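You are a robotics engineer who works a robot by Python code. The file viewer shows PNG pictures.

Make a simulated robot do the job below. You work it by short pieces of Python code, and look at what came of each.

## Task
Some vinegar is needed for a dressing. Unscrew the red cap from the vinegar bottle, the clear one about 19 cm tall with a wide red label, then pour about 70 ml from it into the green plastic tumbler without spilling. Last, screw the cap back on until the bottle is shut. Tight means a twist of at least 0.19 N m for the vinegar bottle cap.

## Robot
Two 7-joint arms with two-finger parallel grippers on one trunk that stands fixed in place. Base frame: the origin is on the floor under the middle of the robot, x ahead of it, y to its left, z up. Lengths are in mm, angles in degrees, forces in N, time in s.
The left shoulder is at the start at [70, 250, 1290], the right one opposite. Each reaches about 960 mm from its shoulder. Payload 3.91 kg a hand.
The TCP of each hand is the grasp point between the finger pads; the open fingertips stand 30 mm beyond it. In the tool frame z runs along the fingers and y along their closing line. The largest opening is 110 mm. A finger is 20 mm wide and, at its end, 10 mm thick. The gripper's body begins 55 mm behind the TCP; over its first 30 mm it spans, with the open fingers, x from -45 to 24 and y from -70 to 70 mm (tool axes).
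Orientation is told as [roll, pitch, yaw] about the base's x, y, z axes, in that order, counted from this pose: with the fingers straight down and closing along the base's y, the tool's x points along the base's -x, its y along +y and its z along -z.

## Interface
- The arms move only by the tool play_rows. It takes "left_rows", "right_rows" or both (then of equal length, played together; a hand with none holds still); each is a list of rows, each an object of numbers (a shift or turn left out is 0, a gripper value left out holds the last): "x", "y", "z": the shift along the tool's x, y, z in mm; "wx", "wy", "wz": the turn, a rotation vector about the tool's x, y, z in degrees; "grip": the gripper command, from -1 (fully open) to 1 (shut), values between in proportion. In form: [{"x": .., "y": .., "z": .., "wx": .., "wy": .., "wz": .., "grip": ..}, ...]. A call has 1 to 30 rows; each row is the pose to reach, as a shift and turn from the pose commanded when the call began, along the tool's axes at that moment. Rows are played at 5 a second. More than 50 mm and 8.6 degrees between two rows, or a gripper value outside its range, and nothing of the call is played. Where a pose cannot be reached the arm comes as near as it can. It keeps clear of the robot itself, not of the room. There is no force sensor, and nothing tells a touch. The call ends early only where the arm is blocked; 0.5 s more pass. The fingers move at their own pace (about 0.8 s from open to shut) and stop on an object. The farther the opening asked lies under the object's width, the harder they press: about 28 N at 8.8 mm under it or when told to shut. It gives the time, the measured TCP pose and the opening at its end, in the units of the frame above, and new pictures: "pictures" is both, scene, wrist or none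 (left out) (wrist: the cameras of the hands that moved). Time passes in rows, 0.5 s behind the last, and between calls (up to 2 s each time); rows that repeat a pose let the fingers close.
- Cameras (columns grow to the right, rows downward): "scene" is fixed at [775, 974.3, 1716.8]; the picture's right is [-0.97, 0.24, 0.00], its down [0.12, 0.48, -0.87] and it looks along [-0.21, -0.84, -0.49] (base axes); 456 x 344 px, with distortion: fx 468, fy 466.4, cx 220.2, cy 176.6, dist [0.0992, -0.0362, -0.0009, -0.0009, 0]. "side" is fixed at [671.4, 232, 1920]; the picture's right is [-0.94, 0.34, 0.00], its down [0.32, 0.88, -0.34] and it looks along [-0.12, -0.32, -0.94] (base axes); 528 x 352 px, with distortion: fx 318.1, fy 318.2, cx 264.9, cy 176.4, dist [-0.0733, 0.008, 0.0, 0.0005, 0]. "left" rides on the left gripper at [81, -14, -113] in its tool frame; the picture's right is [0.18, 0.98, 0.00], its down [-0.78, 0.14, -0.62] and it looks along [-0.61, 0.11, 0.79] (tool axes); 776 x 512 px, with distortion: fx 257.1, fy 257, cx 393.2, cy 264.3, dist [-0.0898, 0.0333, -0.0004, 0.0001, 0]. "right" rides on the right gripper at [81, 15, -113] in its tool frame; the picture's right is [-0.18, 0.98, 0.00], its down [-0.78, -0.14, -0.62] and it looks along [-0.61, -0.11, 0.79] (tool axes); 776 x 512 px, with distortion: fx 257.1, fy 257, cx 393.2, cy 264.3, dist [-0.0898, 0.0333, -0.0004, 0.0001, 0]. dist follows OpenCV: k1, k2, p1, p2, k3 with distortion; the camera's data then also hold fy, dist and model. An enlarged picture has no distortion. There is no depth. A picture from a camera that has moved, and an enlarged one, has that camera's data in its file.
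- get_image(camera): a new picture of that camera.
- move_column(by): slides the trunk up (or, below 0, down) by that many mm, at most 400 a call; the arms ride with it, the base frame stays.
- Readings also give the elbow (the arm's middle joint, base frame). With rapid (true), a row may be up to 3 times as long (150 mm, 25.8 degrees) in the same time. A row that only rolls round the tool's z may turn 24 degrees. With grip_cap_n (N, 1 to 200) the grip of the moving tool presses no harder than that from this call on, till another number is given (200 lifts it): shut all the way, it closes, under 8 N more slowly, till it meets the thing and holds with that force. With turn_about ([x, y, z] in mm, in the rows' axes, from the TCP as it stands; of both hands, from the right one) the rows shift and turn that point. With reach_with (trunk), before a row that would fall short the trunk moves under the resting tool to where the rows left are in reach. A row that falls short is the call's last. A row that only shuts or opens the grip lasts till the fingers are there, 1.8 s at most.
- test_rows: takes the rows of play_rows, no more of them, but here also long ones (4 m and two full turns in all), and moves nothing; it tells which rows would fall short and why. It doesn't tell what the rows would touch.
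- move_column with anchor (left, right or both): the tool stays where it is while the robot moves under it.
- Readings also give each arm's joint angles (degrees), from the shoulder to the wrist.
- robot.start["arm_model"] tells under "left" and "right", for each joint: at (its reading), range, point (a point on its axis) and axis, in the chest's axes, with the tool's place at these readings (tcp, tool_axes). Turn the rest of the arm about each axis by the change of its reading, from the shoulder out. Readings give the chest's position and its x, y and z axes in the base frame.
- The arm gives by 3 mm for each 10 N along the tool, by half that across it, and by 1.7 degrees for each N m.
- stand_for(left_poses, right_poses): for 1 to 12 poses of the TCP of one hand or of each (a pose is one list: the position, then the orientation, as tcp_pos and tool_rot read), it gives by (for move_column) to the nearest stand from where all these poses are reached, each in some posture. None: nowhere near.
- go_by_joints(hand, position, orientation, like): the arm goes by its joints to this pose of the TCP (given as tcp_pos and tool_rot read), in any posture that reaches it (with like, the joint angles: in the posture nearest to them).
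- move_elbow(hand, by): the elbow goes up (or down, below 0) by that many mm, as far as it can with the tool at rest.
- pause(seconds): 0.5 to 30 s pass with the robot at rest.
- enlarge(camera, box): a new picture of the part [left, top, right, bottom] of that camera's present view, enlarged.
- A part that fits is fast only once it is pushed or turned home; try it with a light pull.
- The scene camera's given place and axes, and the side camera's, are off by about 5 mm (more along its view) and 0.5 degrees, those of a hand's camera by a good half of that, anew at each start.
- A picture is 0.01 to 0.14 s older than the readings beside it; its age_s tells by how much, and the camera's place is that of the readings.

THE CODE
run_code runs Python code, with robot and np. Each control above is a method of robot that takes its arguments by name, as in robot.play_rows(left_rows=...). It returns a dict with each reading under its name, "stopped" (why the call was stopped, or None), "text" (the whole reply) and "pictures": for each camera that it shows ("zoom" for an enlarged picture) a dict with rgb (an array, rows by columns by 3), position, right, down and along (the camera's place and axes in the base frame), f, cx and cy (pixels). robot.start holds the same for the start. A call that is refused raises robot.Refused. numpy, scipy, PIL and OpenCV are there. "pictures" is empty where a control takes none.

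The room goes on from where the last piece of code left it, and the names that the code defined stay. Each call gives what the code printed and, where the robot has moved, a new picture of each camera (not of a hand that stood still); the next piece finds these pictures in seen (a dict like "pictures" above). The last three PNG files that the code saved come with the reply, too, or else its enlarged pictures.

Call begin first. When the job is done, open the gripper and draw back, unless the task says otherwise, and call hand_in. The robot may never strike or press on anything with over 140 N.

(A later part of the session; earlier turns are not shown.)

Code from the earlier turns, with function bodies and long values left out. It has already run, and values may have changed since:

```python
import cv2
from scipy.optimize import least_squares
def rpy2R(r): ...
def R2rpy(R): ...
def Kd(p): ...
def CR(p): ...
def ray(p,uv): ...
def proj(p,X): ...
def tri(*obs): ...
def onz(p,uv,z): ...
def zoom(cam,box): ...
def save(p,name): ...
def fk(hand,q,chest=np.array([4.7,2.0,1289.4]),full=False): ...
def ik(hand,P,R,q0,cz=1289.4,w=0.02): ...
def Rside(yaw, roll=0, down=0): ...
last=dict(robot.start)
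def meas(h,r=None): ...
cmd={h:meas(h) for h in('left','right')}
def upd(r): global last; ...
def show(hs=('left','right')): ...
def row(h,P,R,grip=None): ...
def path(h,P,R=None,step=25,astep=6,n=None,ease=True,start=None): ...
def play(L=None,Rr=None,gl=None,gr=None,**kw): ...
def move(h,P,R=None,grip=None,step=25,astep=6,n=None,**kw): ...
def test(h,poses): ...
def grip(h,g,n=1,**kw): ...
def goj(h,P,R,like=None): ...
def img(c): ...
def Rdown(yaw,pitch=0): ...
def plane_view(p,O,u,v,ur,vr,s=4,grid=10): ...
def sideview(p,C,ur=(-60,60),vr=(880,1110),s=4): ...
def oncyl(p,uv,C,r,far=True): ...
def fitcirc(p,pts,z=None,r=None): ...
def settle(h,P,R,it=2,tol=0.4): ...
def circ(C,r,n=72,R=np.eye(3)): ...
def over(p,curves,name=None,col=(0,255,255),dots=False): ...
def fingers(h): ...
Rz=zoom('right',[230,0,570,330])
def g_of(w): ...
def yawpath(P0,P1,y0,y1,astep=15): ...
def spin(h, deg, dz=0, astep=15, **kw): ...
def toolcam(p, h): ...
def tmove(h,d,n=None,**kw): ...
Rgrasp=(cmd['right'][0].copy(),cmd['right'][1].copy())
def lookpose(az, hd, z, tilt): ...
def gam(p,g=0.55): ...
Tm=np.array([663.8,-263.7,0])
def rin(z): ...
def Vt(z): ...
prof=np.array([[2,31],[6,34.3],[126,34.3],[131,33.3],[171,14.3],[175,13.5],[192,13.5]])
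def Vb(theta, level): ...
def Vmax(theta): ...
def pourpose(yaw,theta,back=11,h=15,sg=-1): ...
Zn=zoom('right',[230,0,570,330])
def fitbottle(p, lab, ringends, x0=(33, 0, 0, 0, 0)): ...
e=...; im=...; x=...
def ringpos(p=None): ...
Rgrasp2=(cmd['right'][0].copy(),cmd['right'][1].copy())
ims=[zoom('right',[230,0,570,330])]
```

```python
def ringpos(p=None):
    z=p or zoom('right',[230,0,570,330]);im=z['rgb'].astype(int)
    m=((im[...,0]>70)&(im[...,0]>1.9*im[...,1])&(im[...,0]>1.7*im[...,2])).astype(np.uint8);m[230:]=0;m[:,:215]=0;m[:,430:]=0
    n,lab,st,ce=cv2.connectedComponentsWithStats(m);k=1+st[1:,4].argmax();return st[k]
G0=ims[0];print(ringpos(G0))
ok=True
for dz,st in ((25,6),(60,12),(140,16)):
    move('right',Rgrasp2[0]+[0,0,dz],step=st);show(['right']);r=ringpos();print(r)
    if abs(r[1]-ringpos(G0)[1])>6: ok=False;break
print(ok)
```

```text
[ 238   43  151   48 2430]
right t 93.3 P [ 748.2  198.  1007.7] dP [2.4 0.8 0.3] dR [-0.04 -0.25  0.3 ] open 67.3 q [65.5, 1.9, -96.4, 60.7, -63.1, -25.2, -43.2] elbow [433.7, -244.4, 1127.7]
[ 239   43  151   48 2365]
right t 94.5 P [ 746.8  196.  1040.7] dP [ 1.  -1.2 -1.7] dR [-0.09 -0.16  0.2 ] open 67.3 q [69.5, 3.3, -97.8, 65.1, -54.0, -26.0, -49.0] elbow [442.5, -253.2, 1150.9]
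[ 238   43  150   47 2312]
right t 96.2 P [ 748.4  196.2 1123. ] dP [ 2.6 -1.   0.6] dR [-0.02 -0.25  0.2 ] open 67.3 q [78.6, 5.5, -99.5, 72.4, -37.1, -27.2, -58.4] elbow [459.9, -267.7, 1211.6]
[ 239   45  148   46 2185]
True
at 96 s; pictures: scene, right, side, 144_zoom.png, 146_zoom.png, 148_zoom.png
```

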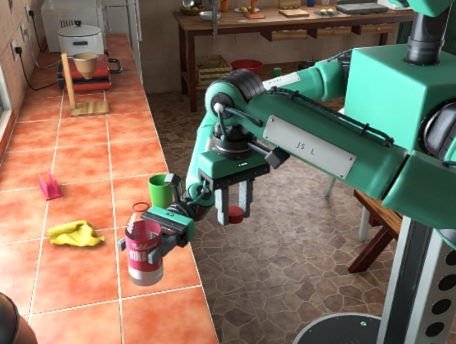

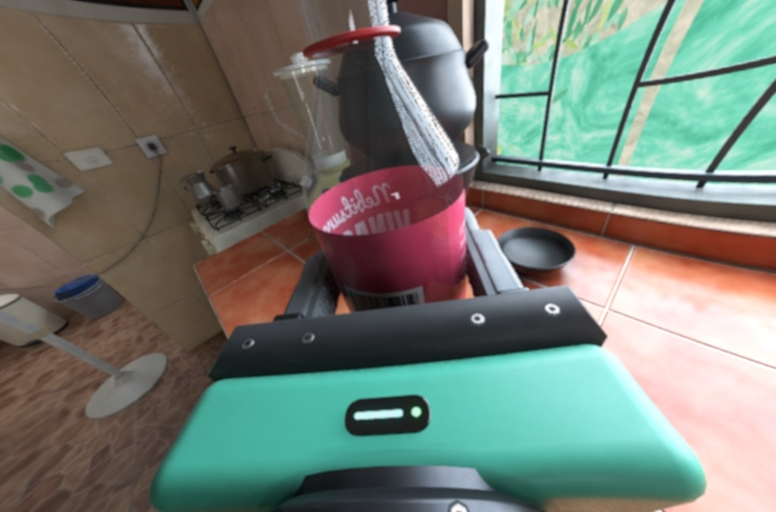

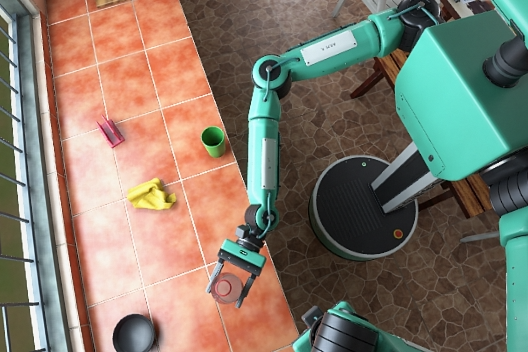

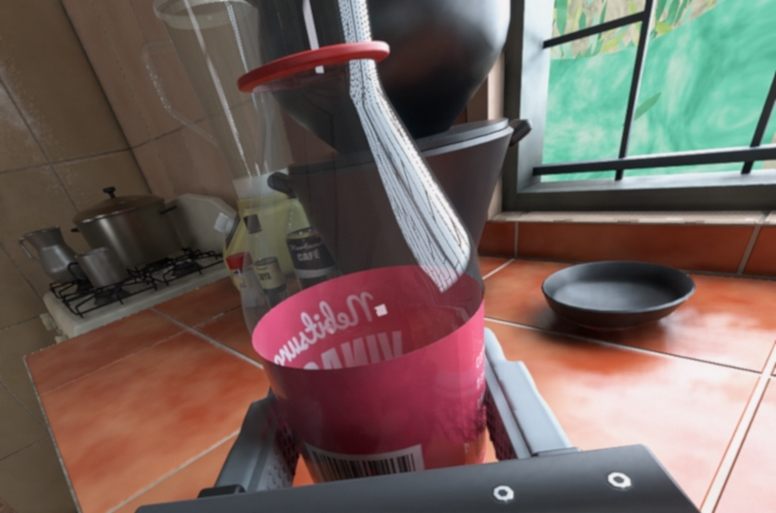

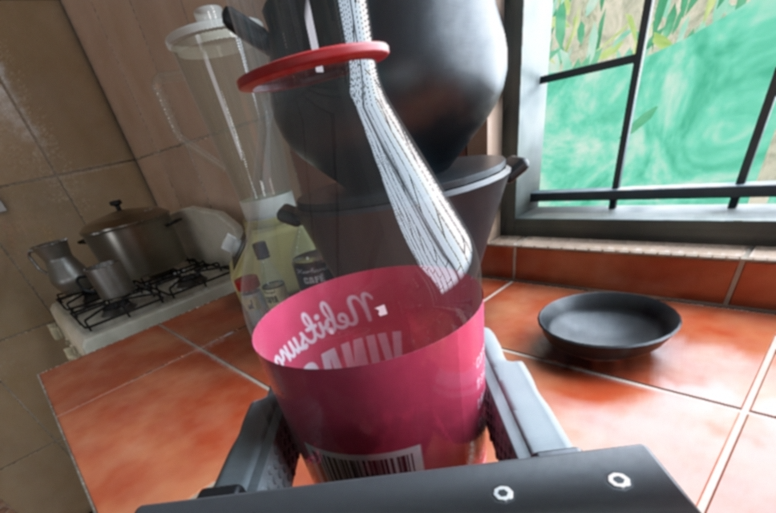

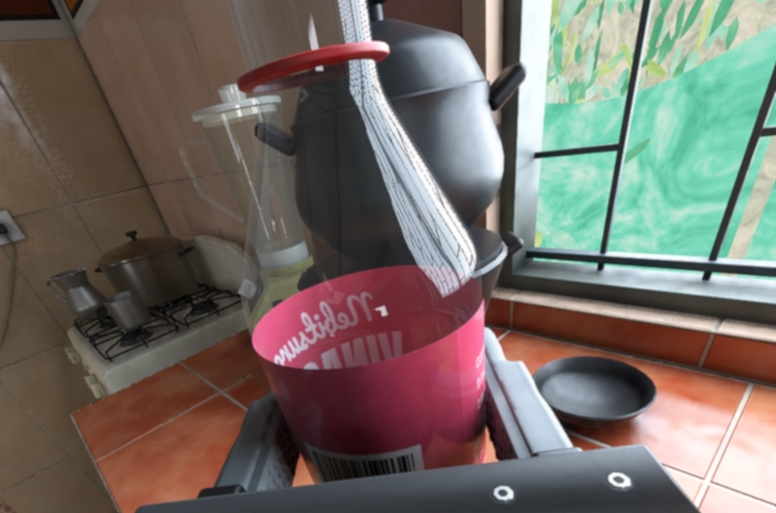

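```python
T=toolcam(Zn,'right');o,v=ray(T,(372,82))
ts=np.linspace(60,140,8001);X=o+v*ts[:,None];d=np.hypot(X[:,1]-(1.87+np.tan(np.radians(1.0))*75),X[:,2]-1.5);k=np.argmax(d<14.3);print('lip',X[k],'above label top',X[k][0]-13.18)
xg,e,im=fitbottle(G0,[(252,342),(280,305),(340,277),(410,266),(465,276),(484,300),(450,338),(390,362),(320,371),(270,363)],[(237,86),(390,48)]);print(xg,e)
p=path('right',[690,-440,1122],Rside(10),step=22);play(Rr=p[:18]);print(ringpos());play(Rr=p[18:]);print(ringpos());show(['right'])
```

```text
lip [87.13 14.61 -7.09] above label top 73.95481143648533
[35.17  2.33  1.05 -0.24 -0.19] 1.1188860379376138
[ 239   46  124   40 1347]
[ 242   45  130   38 1433]
right t 105.5 P [ 691.2 -439.9 1120.5] dP [ 1.2  0.1 -1.5] dR [ 0.18  0.24 -0.1 ] open 67.3 q [74.1, 74.2, -97.5, 102.5, -53.9, -29.1, -41.8] elbow [191.3, -633.0, 1261.6]
at 105 s; pictures: scene, right, side, 151_zoom.png, 153_zoom.png
```

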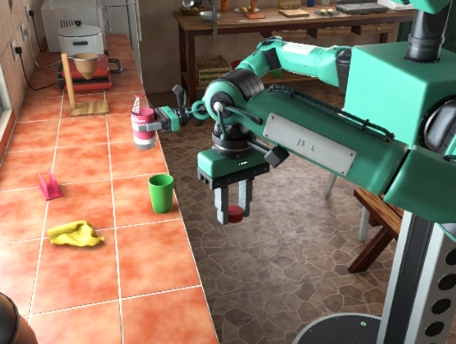

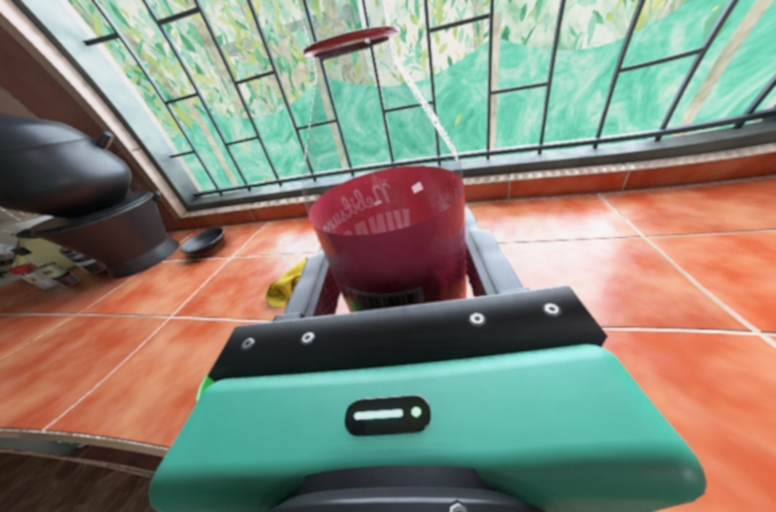

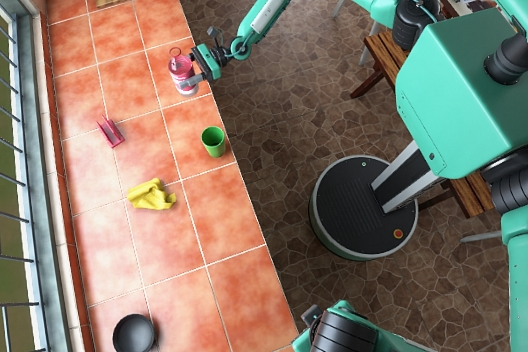

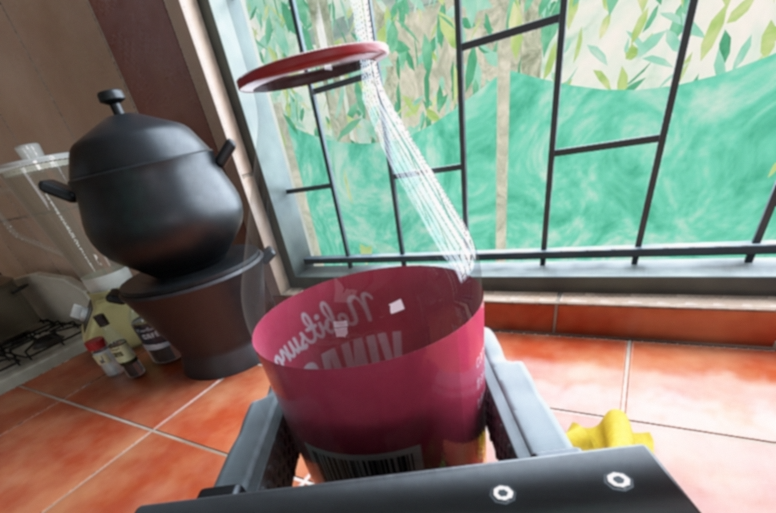

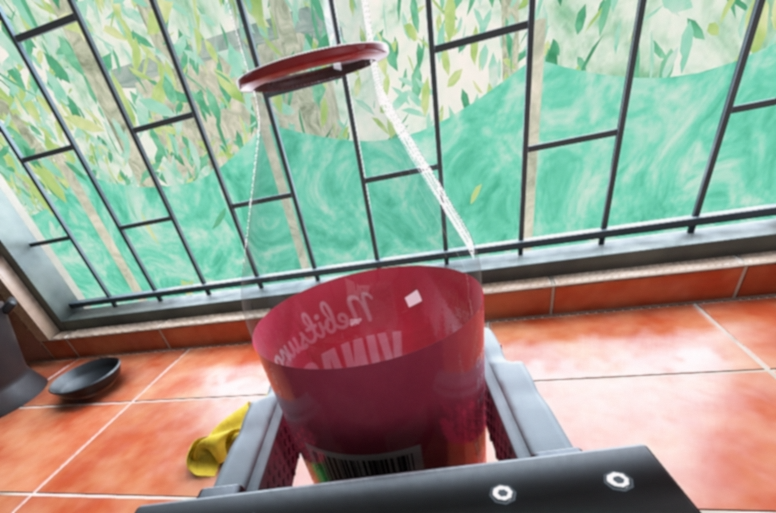

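```python
LIPX=109.2
P65=pourpose(10,65,back=14,h=70);print(P65[0])
p=path('right',*P65,step=10,astep=3.5);test('right',p);play(Rr=p);show(['right'])
move('left',[630,60,1290],Rdown(-72))
Lp=lookpose(108,160,1300,12);move('left',*Lp);upd(robot.pause(seconds=1));show()
f=img('left');uv=proj(f,Tm+[0,0,1000])[0];print(uv)
save(zoom('left',[uv[0]-105,uv[1]-70,uv[0]+105,uv[1]+70]),'o1.png')
save(zoom('scene',[120,135,210,220]),'o2.png')
save(zoom('right',[200,0,570,330]),'o3.png')
```

```text
[ 684.44 -380.78 1044.04]
every row is in reach
right t 110.9 P [ 684.3 -379.9 1045.1] dP [-0.14  0.88  1.06] dR [-0.03  0.18 -0.12] open 67.3 q [74.7, 65.4, -109.7, 101.6, -54.9, -43.2, -106.0] elbow [245.0, -606.3, 1246.0]
left t 119.5 P [ 658.8 -207.1 1206.8] dP [-0.9  -2.29  0.49] dR [-0.03 -0.22  0.04] open 32.5 q [97.7, -11.4, -86.7, 51.1, 96.3, -84.0, -9.1] elbow [452.5, 152.5, 1354.5]
right t 119.5 P [ 683.7 -379.6 1045. ] dP [-0.74  1.18  0.96] dR [-0.03  0.18  0.08] open 67.3 q [74.5, 65.2, -109.7, 101.5, -55.1, -43.5, -106.0] elbow [244.8, -606.6, 1246.0]
[381.76 159.96]
at 119 s; pictures: scene, right, left, side, o1.png, o2.png, o3.png
```

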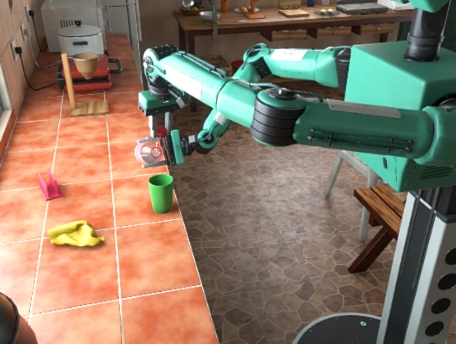

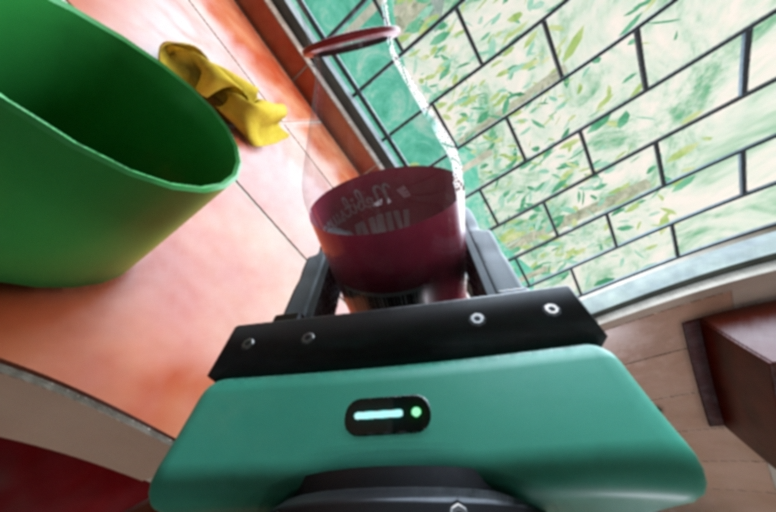

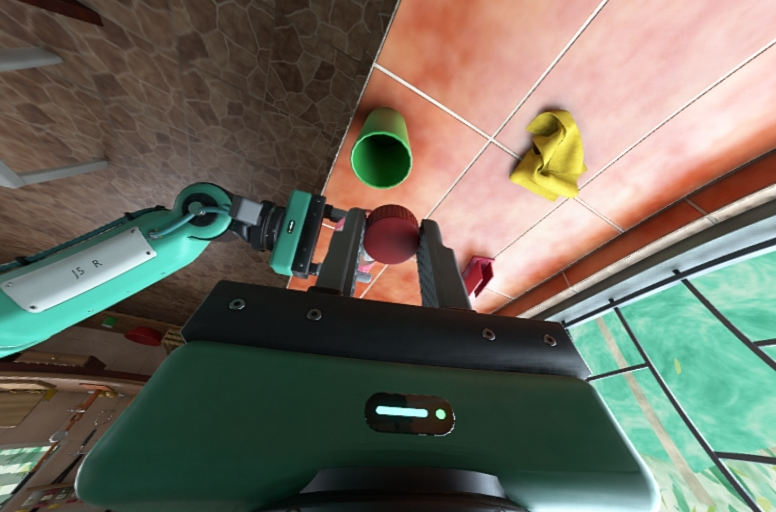

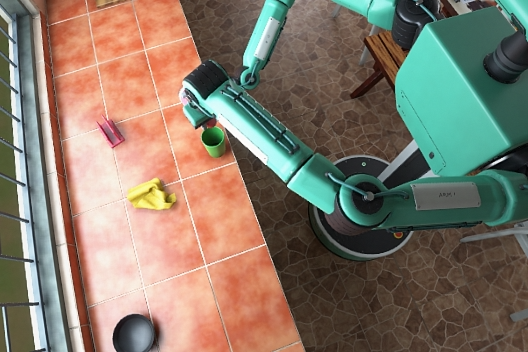

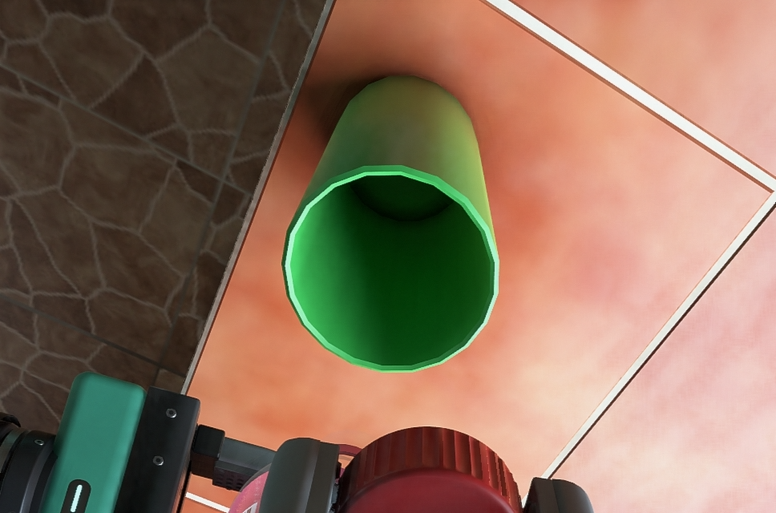

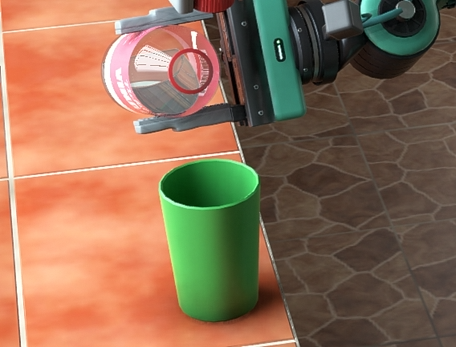

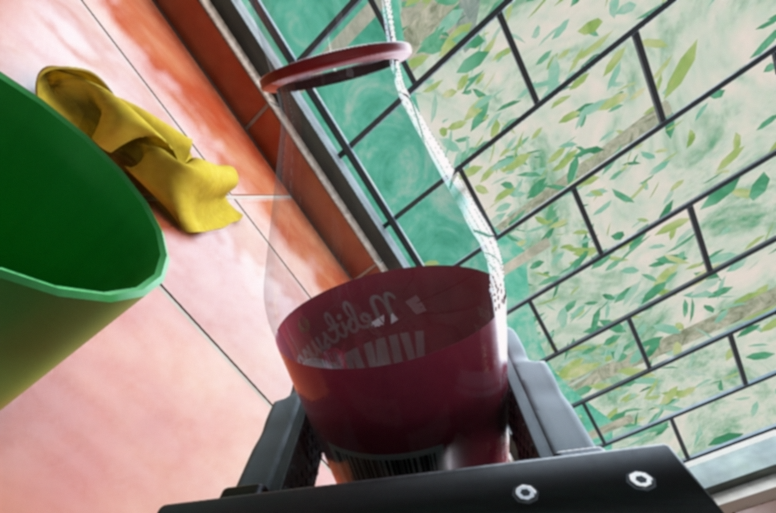

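```python
def looks(tag=''):
    a=zoom('left',[317,112,445,212]);b=zoom('scene',[125,145,195,220]);c=zoom('right',[200,0,520,280])
    save(gam(a,0.7),'o1.png');save(b,'o2.png');save(c,'o3.png');return a,b,c
move('right',*pourpose(10,80,back=13,h=24),step=5,astep=1.2);upd(robot.pause(seconds=1));show(['right'])
S80=looks()
```

```text
right t 124.4 P [ 685.1 -385.9 1026.1] dP [-0.05 -1.1  -0.22] dR [ 0.12 -0.08  0.08] open 67.3 q [73.7, 63.9, -111.6, 98.9, -58.3, -45.1, -117.1] elbow [251.9, -598.5, 1238.5]
at 124 s; pictures: scene, right, side, o1.png, o2.png, o3.png
```

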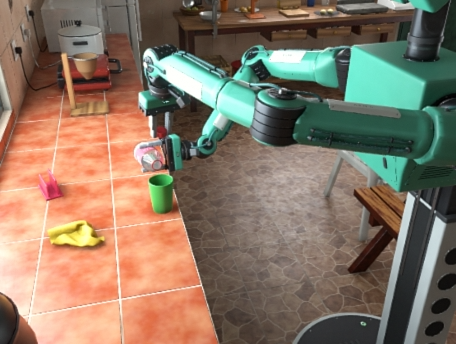

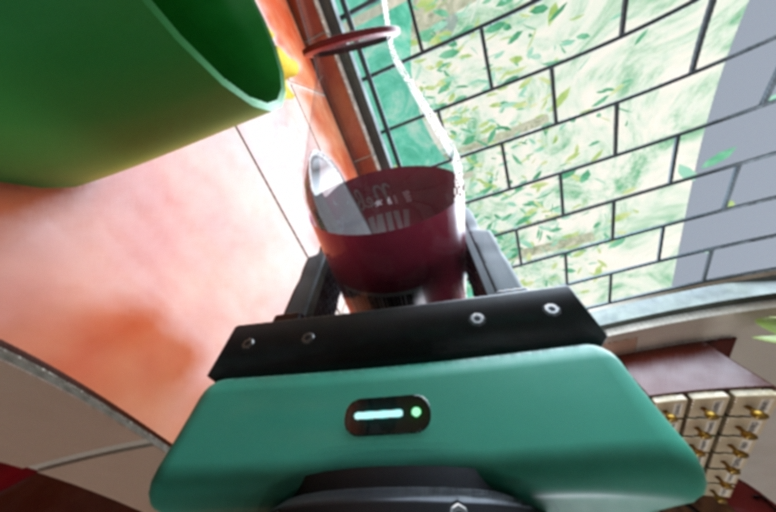

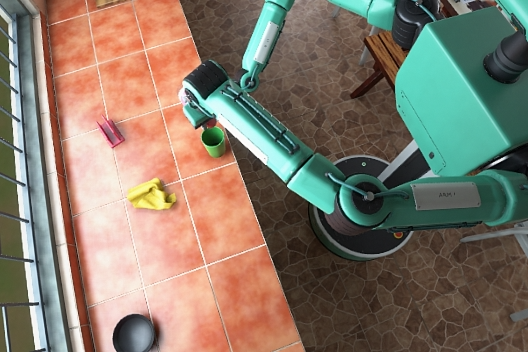

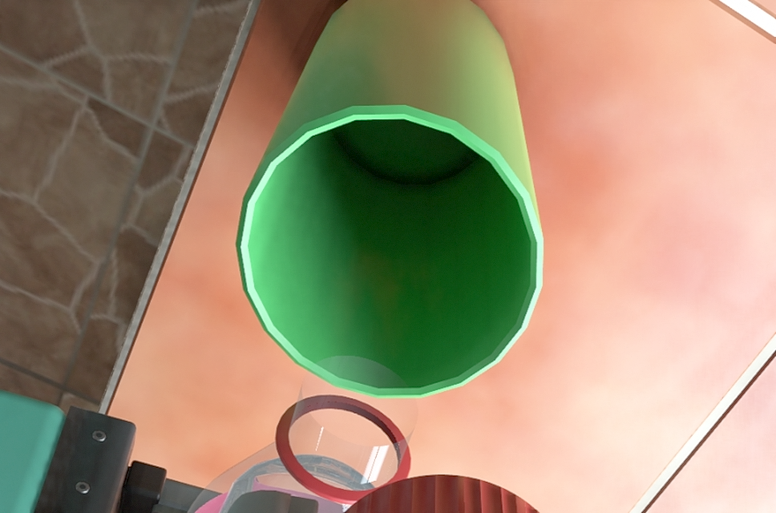

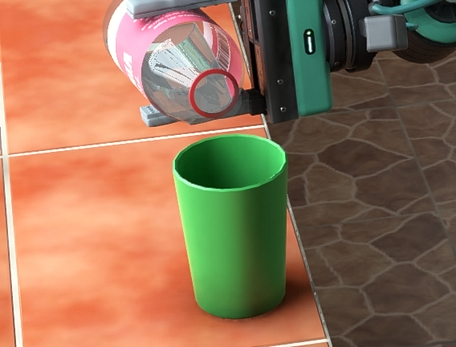

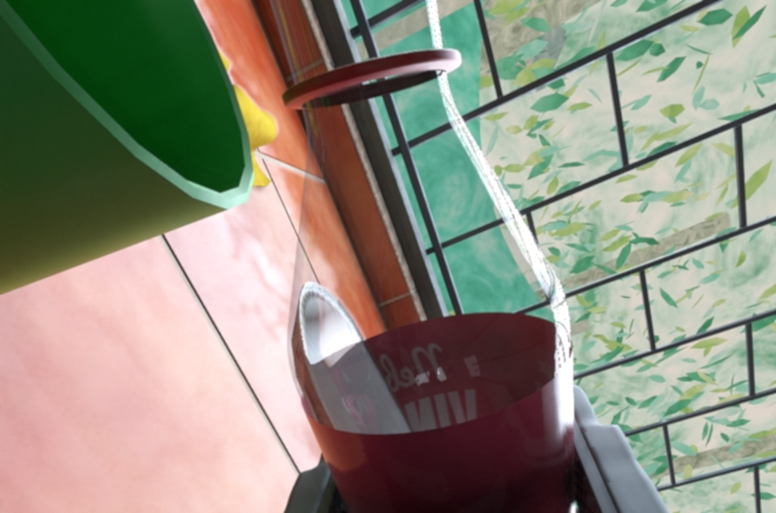

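```python
from scipy.optimize import brentq
BASE=np.array([35.17-118,2.33,1.05])
def waterline(theta,V):
    t=np.radians(theta);lev=brentq(lambda l:Vb(theta,l)-V,-80,250)
    h=np.arange(100,192,0.1);r=np.interp(h,*prof.T);w=(lev-h*np.cos(t))/np.sin(t);ok=np.abs(w)<r
    h,w,r=h[ok],w[ok],r[ok];s=np.sqrt(r*r-w*w)
    return BASE+np.r_[np.c_[h,w,s],np.c_[h,w,-s][::-1]]
T=toolcam(S80[2],'right')
im=T
for V,col in ((110,(0,255,255)),(130,(255,255,0)),(150,(0,255,0))):
    im=dict(T,rgb=over(im,[waterline(80,V)[::6]],col=col,dots=True))
save(cv2.resize(im['rgb'][230:460,260:480],None,fx=3.5,fy=3.5,interpolation=cv2.INTER_CUBIC),'o1.png')
P,R=meas('right');Rm=np.stack([R[:,1],R[:,2],R[:,0]],1)
over(dict(S80[0],rgb=gam(S80[0],.7)),[circ(P+R@[LIPX,0,0],14.3,72,Rm),circ(P+R@[LIPX-17,0,0],17.3,72,Rm),circ(Tm+[0,0,1007.5],35),circ(Tm+[0,0,904.5],27.5)],'o2.png')
```

```text
at 124 s; pictures: o1.png, o2.png
```

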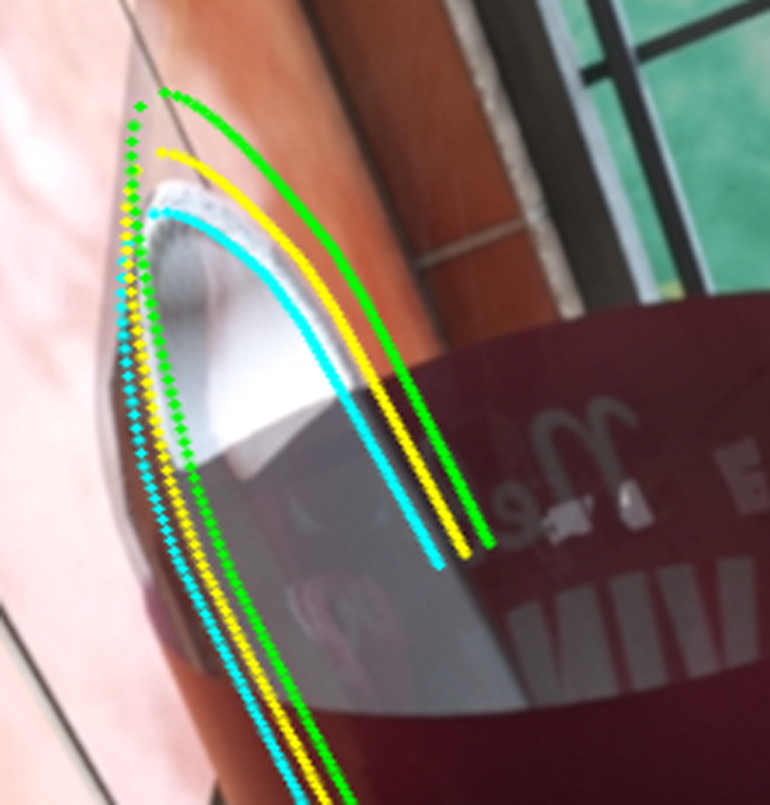

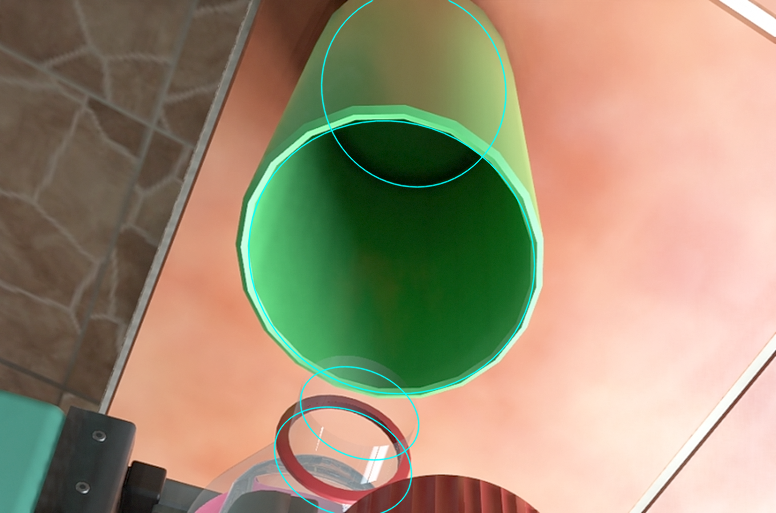

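```python
def pp(th): return pourpose(10,th,back=13,h=float(np.interp(th,[80,88],[24,16])))
def tilt(seq): return play(Rr=[pp(t) for t in seq])
tilt(list(np.linspace(80.5,89,16))+[89]*4);show(['right'])
S89=looks()
def wl(p,theta,Vs,name='o3.png'):
    im=toolcam(p,'right')
    for V,col in zip(Vs,((0,255,255),(255,255,0),(0,255,0))):
        im=dict(im,rgb=over(im,[waterline(theta,V)[::12]],col=col,dots=True))
    save(cv2.resize(im['rgb'][40:460,230:530],None,fx=2.2,fy=2.2,interpolation=cv2.INTER_CUBIC),name)
wl(S89[2],89,(108,118,128))
```

```text
right t 128.5 P [ 684.7 -385.4 1034.7] dP [-0.36 -1.13 -0.89] dR [-0.08 -0.12  0.1 ] open 67.3 q [77.8, 64.0, -115.6, 100.1, -56.8, -45.8, -126.2] elbow [255.9, -603.6, 1251.7]
at 129 s; pictures: scene, right, side, o1.png, o2.png, o3.png
```

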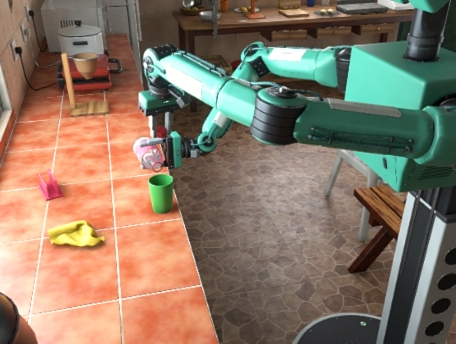

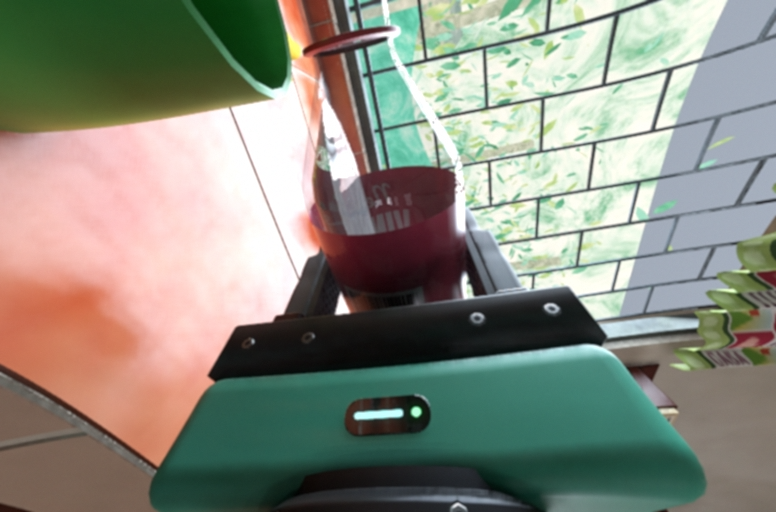

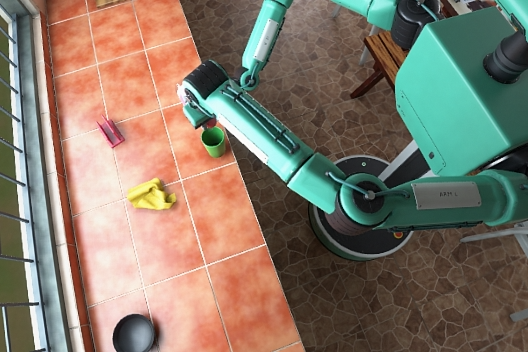

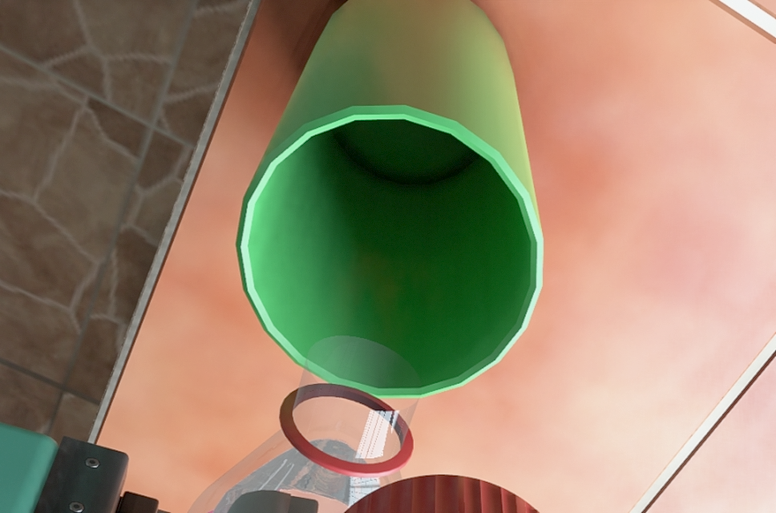

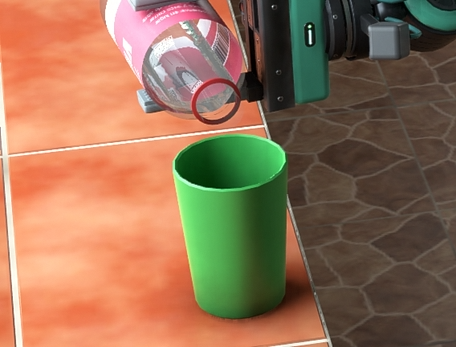

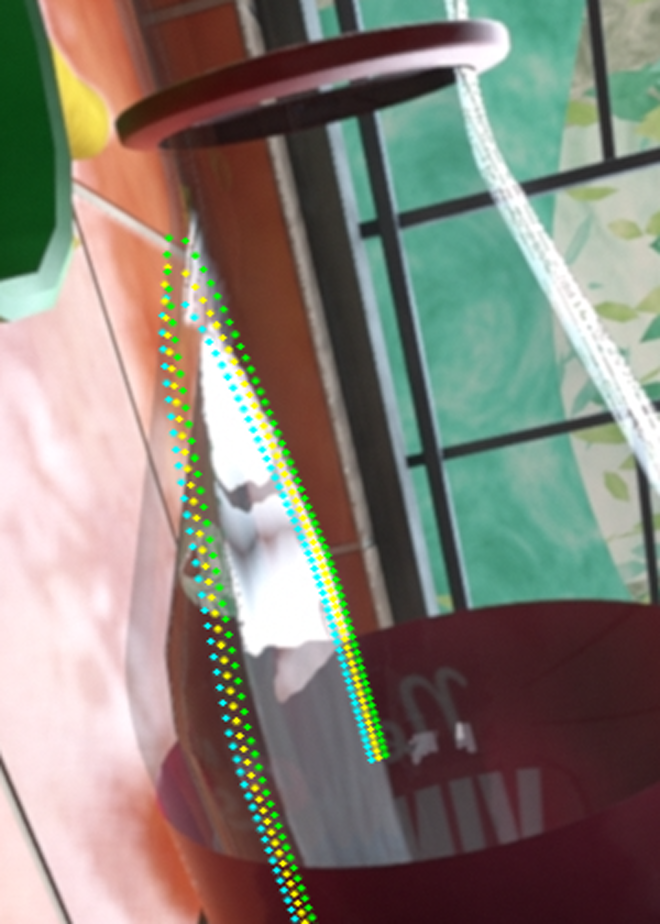

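```python
tilt([89.5,90,90.5,91,91.5,92,92,92,92])
mid=zoom('left',[317,112,445,212]);save(gam(mid,0.7),'m.png')
tilt([91,89.5,88,87,87,87,87,87]);show(['right'])
S1=looks()
save(np.hstack([gam(mid,.7)[:,200:580],gam(S1[0],.7)[:,200:580]]),'o1.png')
```

```text
right t 132.5 P [ 684.9 -384.8 1033.9] dP [-0.22 -0.18  1.13] dR [-0.12  0.08  0.11] open 67.3 q [77.1, 64.1, -114.9, 100.0, -56.9, -45.4, -124.5] elbow [255.4, -605.1, 1249.3]
at 133 s; pictures: scene, side, o2.png, o3.png, o1.png
```

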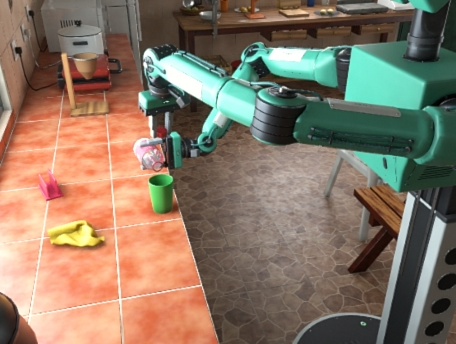

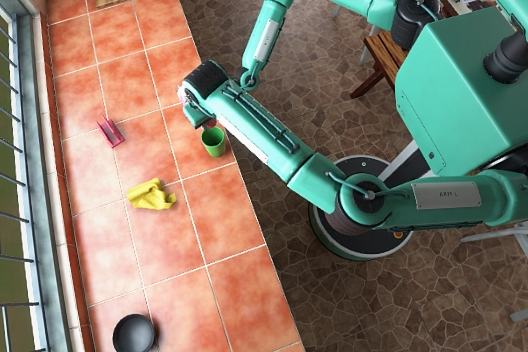

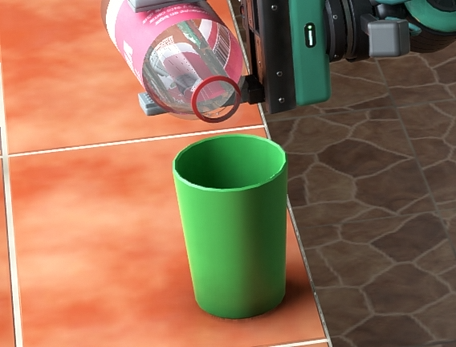

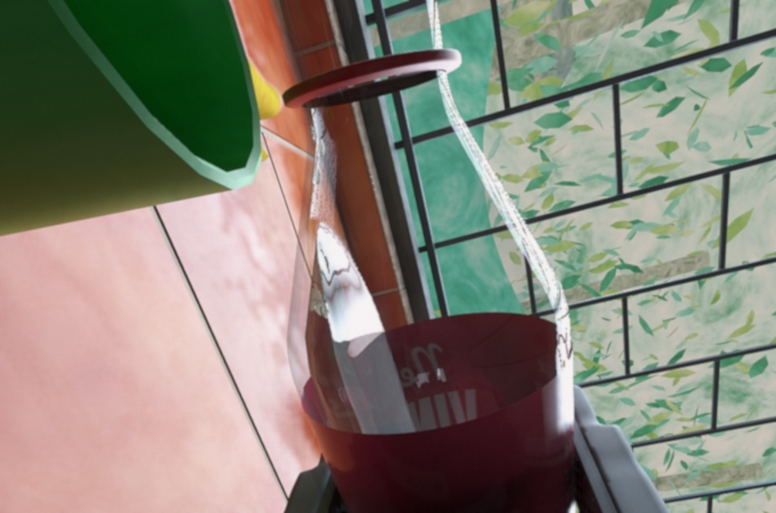

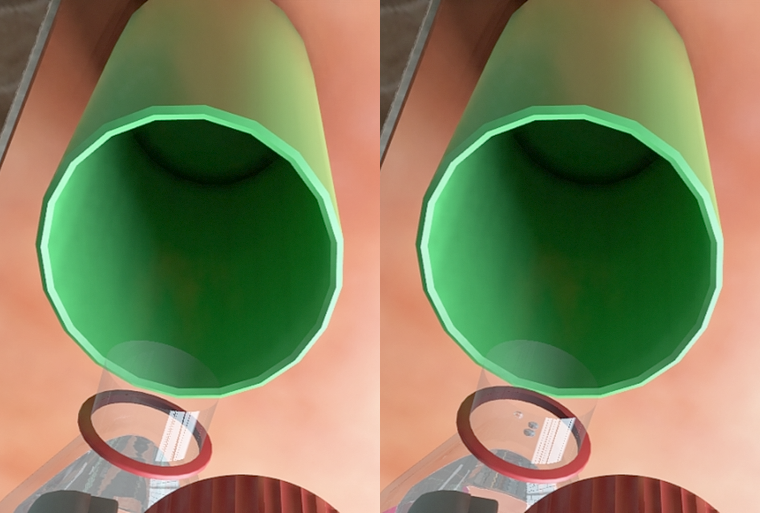

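```python
def pulse(th,hold,ramp=0.6):
    up=[88.5,90]+list(np.arange(90+ramp,th,ramp))+[th]*hold
    tilt(up);t1=last['clock']
    mid=zoom('left',[317,112,445,212])
    tilt([th-1.5,th-3.5,88,87,87,87,87,87,87,87]);show(['right'])
    S=looks()
    save(np.hstack([gam(mid,.6)[:,200:580],gam(S[0],.6)[:,200:580]]),'o1.png')
    return S,mid
S2,mid=pulse(94,4)
```

```text
right t 138.2 P [ 685.7 -386.  1032.6] dP [ 0.58 -1.38 -0.17] dR [-0.   0.   0.2] open 67.3 q [76.4, 64.3, -114.0, 99.9, -57.2, -45.1, -124.3] elbow [254.6, -598.9, 1249.9]
at 138 s; pictures: scene, side, o2.png, o3.png, o1.png
```

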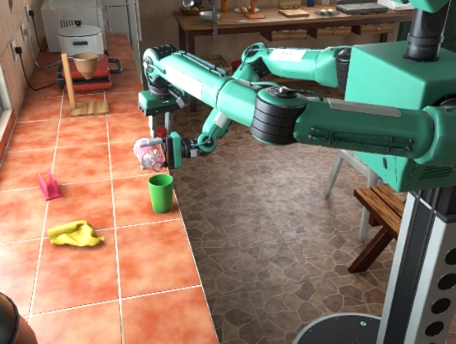

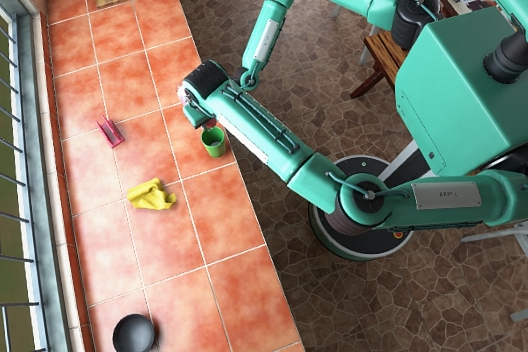

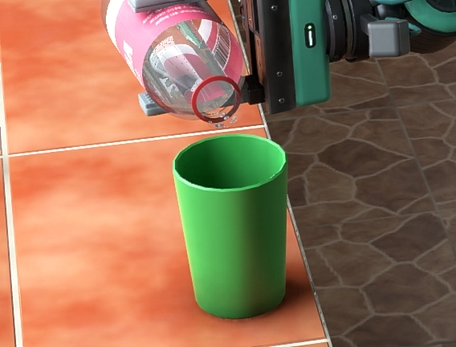

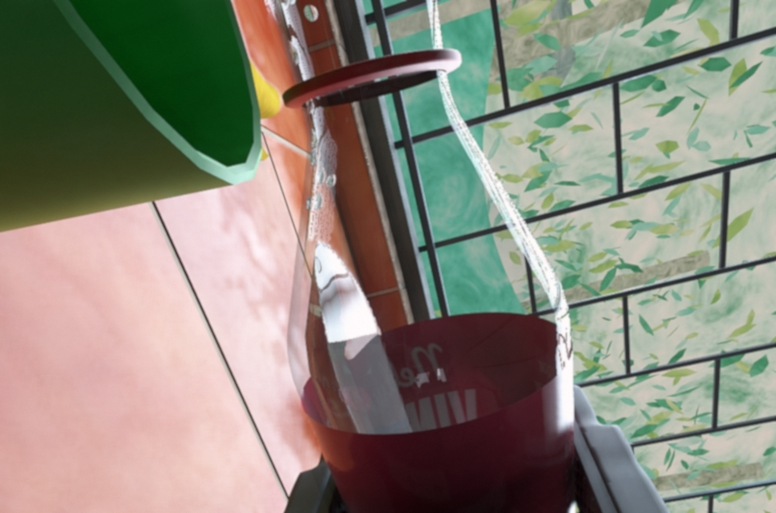

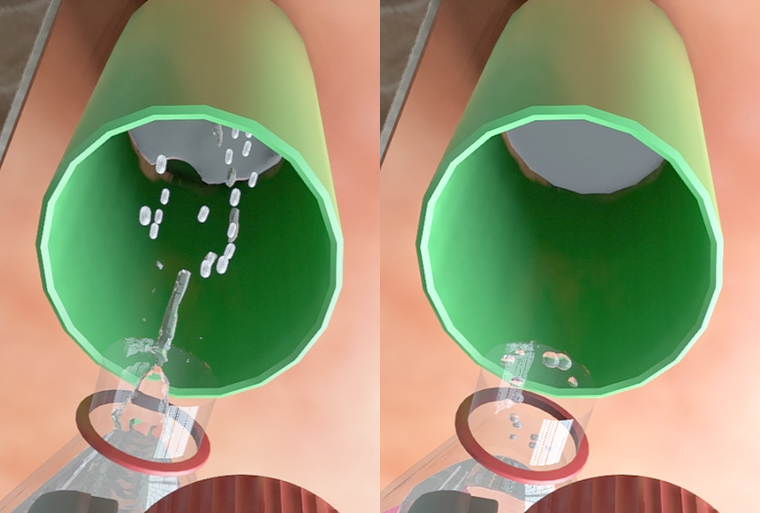

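```python
def rimfit(p):
    im=p['rgb'].astype(int);g=im[...,1]
    return None
def level(p,name='o1.png',C=None):
    im=p['rgb'].astype(int);mx=im.max(2);mn=im.min(2)
    m=((mx-mn)<0.33*mx)&(mx>30)
    uv=proj(p,circ(Tm+[0,0,1007.5],33.));ins=np.zeros(m.shape,np.uint8);cv2.fillPoly(ins,[uv.round().astype(np.int32)],1)
    m=(m&(ins>0)).astype(np.uint8);m=cv2.morphologyEx(m,cv2.MORPH_OPEN,np.ones((3,3),np.uint8))
    n,lab,st,ce=cv2.connectedComponentsWithStats(m);k=1+st[1:,4].argmax();m=lab==k
    xs=np.where(m.any(0))[0];xs=xs[len(xs)//6:-len(xs)//6]
    pts=np.array([(x,np.where(m[:,x])[0].max()+0.5) for x in xs[::3]])
    C=Tc if C is None else C
    zs=[brentq(lambda z:np.linalg.norm(onz(p,q,z)[:2]-C[:2])-rin(z)*0.992,880,985) for q in pts]
    z=float(np.median(zs));over(dict(p,rgb=gam(p,.6)),[circ([C[0],C[1],z],rin(z)*0.992)[::2],circ([C[0],C[1],1007.5],35)[::2]],name,col=(255,0,0),dots=True)
    return round(z,1),round(float(np.std(zs)),1),round(float(Vt(z)),1)
rp=[(248,245),(255,203),(274,168),(305,139),(346,122),(402,119),(448,134),(490,162),(521,200),(535,243),(532,285),(518,327),(494,361),(461,382),(419,390),(377,388),(331,373),(293,349),(266,318),(253,282)]
print(fitcirc(S89[0],rp,z=1007.5))
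print(fitcirc(S89[0],[(338,150),(360,171),(385,182),(412,185),(445,180),(478,161)],z=904.5))
Tc=np.r_[fitcirc(S89[0],rp,z=1007.5)[0][:2],0]
print(level(S2[0]))
```

```text
(array([ 663.77, -263.26,   35.18]), np.float64(0.9253276441921656))
(array([ 661.66, -261.75,   30.12]), np.float64(0.32401236349341644))
(908.6, 0.6, 10.3)
at 138 s; pictures: o1.png
```

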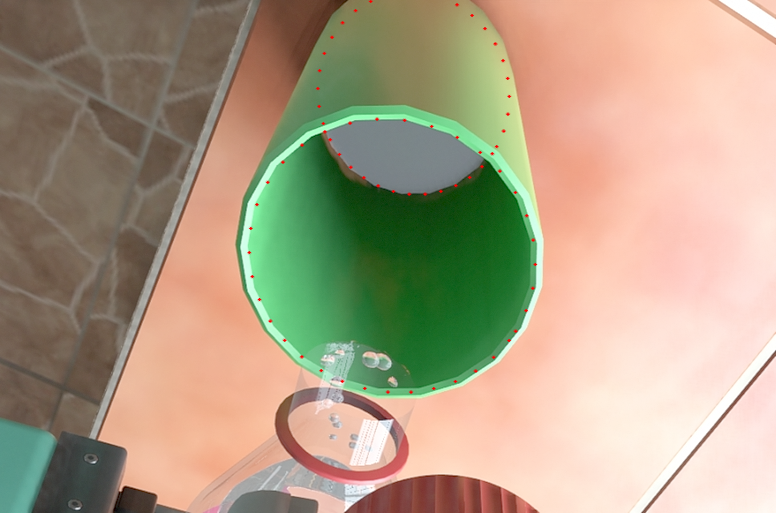

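```python
S3,mid=pulse(96,4,ramp=0.9)
print(level(S3[0],'o2.png'))
```

```text
right t 143.7 P [ 685.  -385.3 1032.5] dP [-0.12 -0.68 -0.27] dR [-0.   0.   0.2] open 67.3 q [75.7, 64.4, -113.1, 100.0, -57.3, -44.8, -124.7] elbow [252.7, -602.5, 1248.6]
(916.7, 0.6, 31.2)
at 144 s; pictures: scene, side, o3.png, o1.png, o2.png
```

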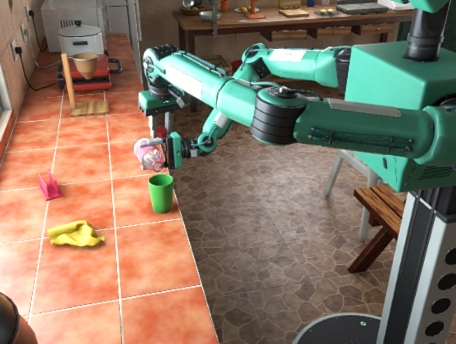

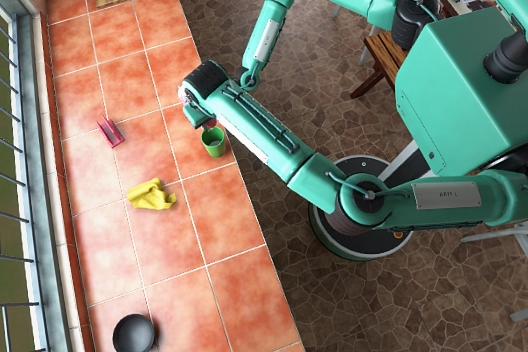

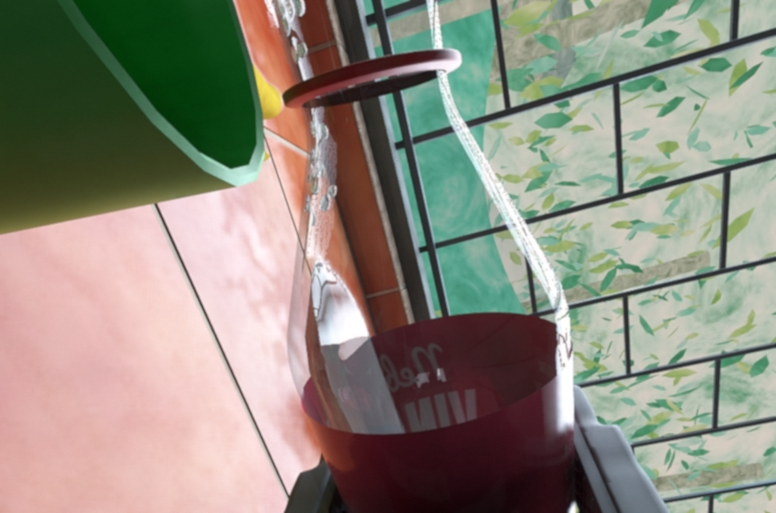

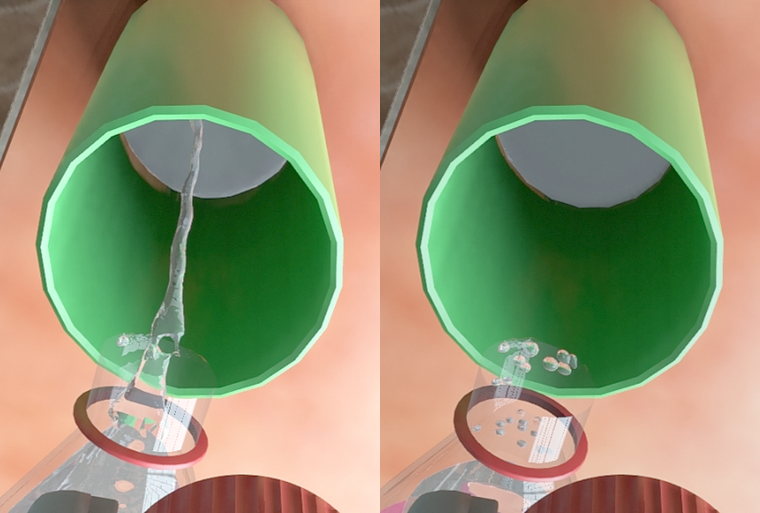

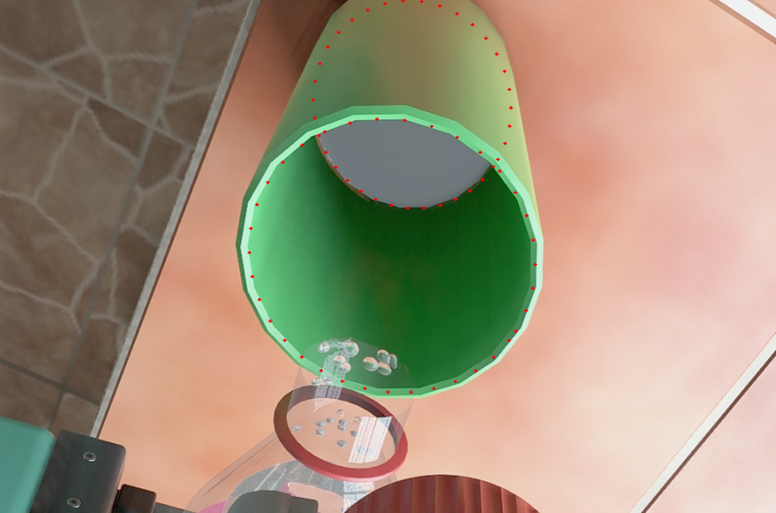

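```python
S4,mid=pulse(97.5,4,ramp=1.1)
print(level(S4[0],'o2.png'))
```

```text
right t 149.4 P [ 684.1 -385.  1032.6] dP [-1.02 -0.38 -0.17] dR [-0.08 -0.12  0.09] open 67.2 q [76.2, 64.2, -113.9, 100.0, -57.3, -45.3, -124.5] elbow [251.7, -600.9, 1248.2]
(924.5, 1.1, 52.1)
at 150 s; pictures: scene, side, o3.png, o1.png, o2.png
```

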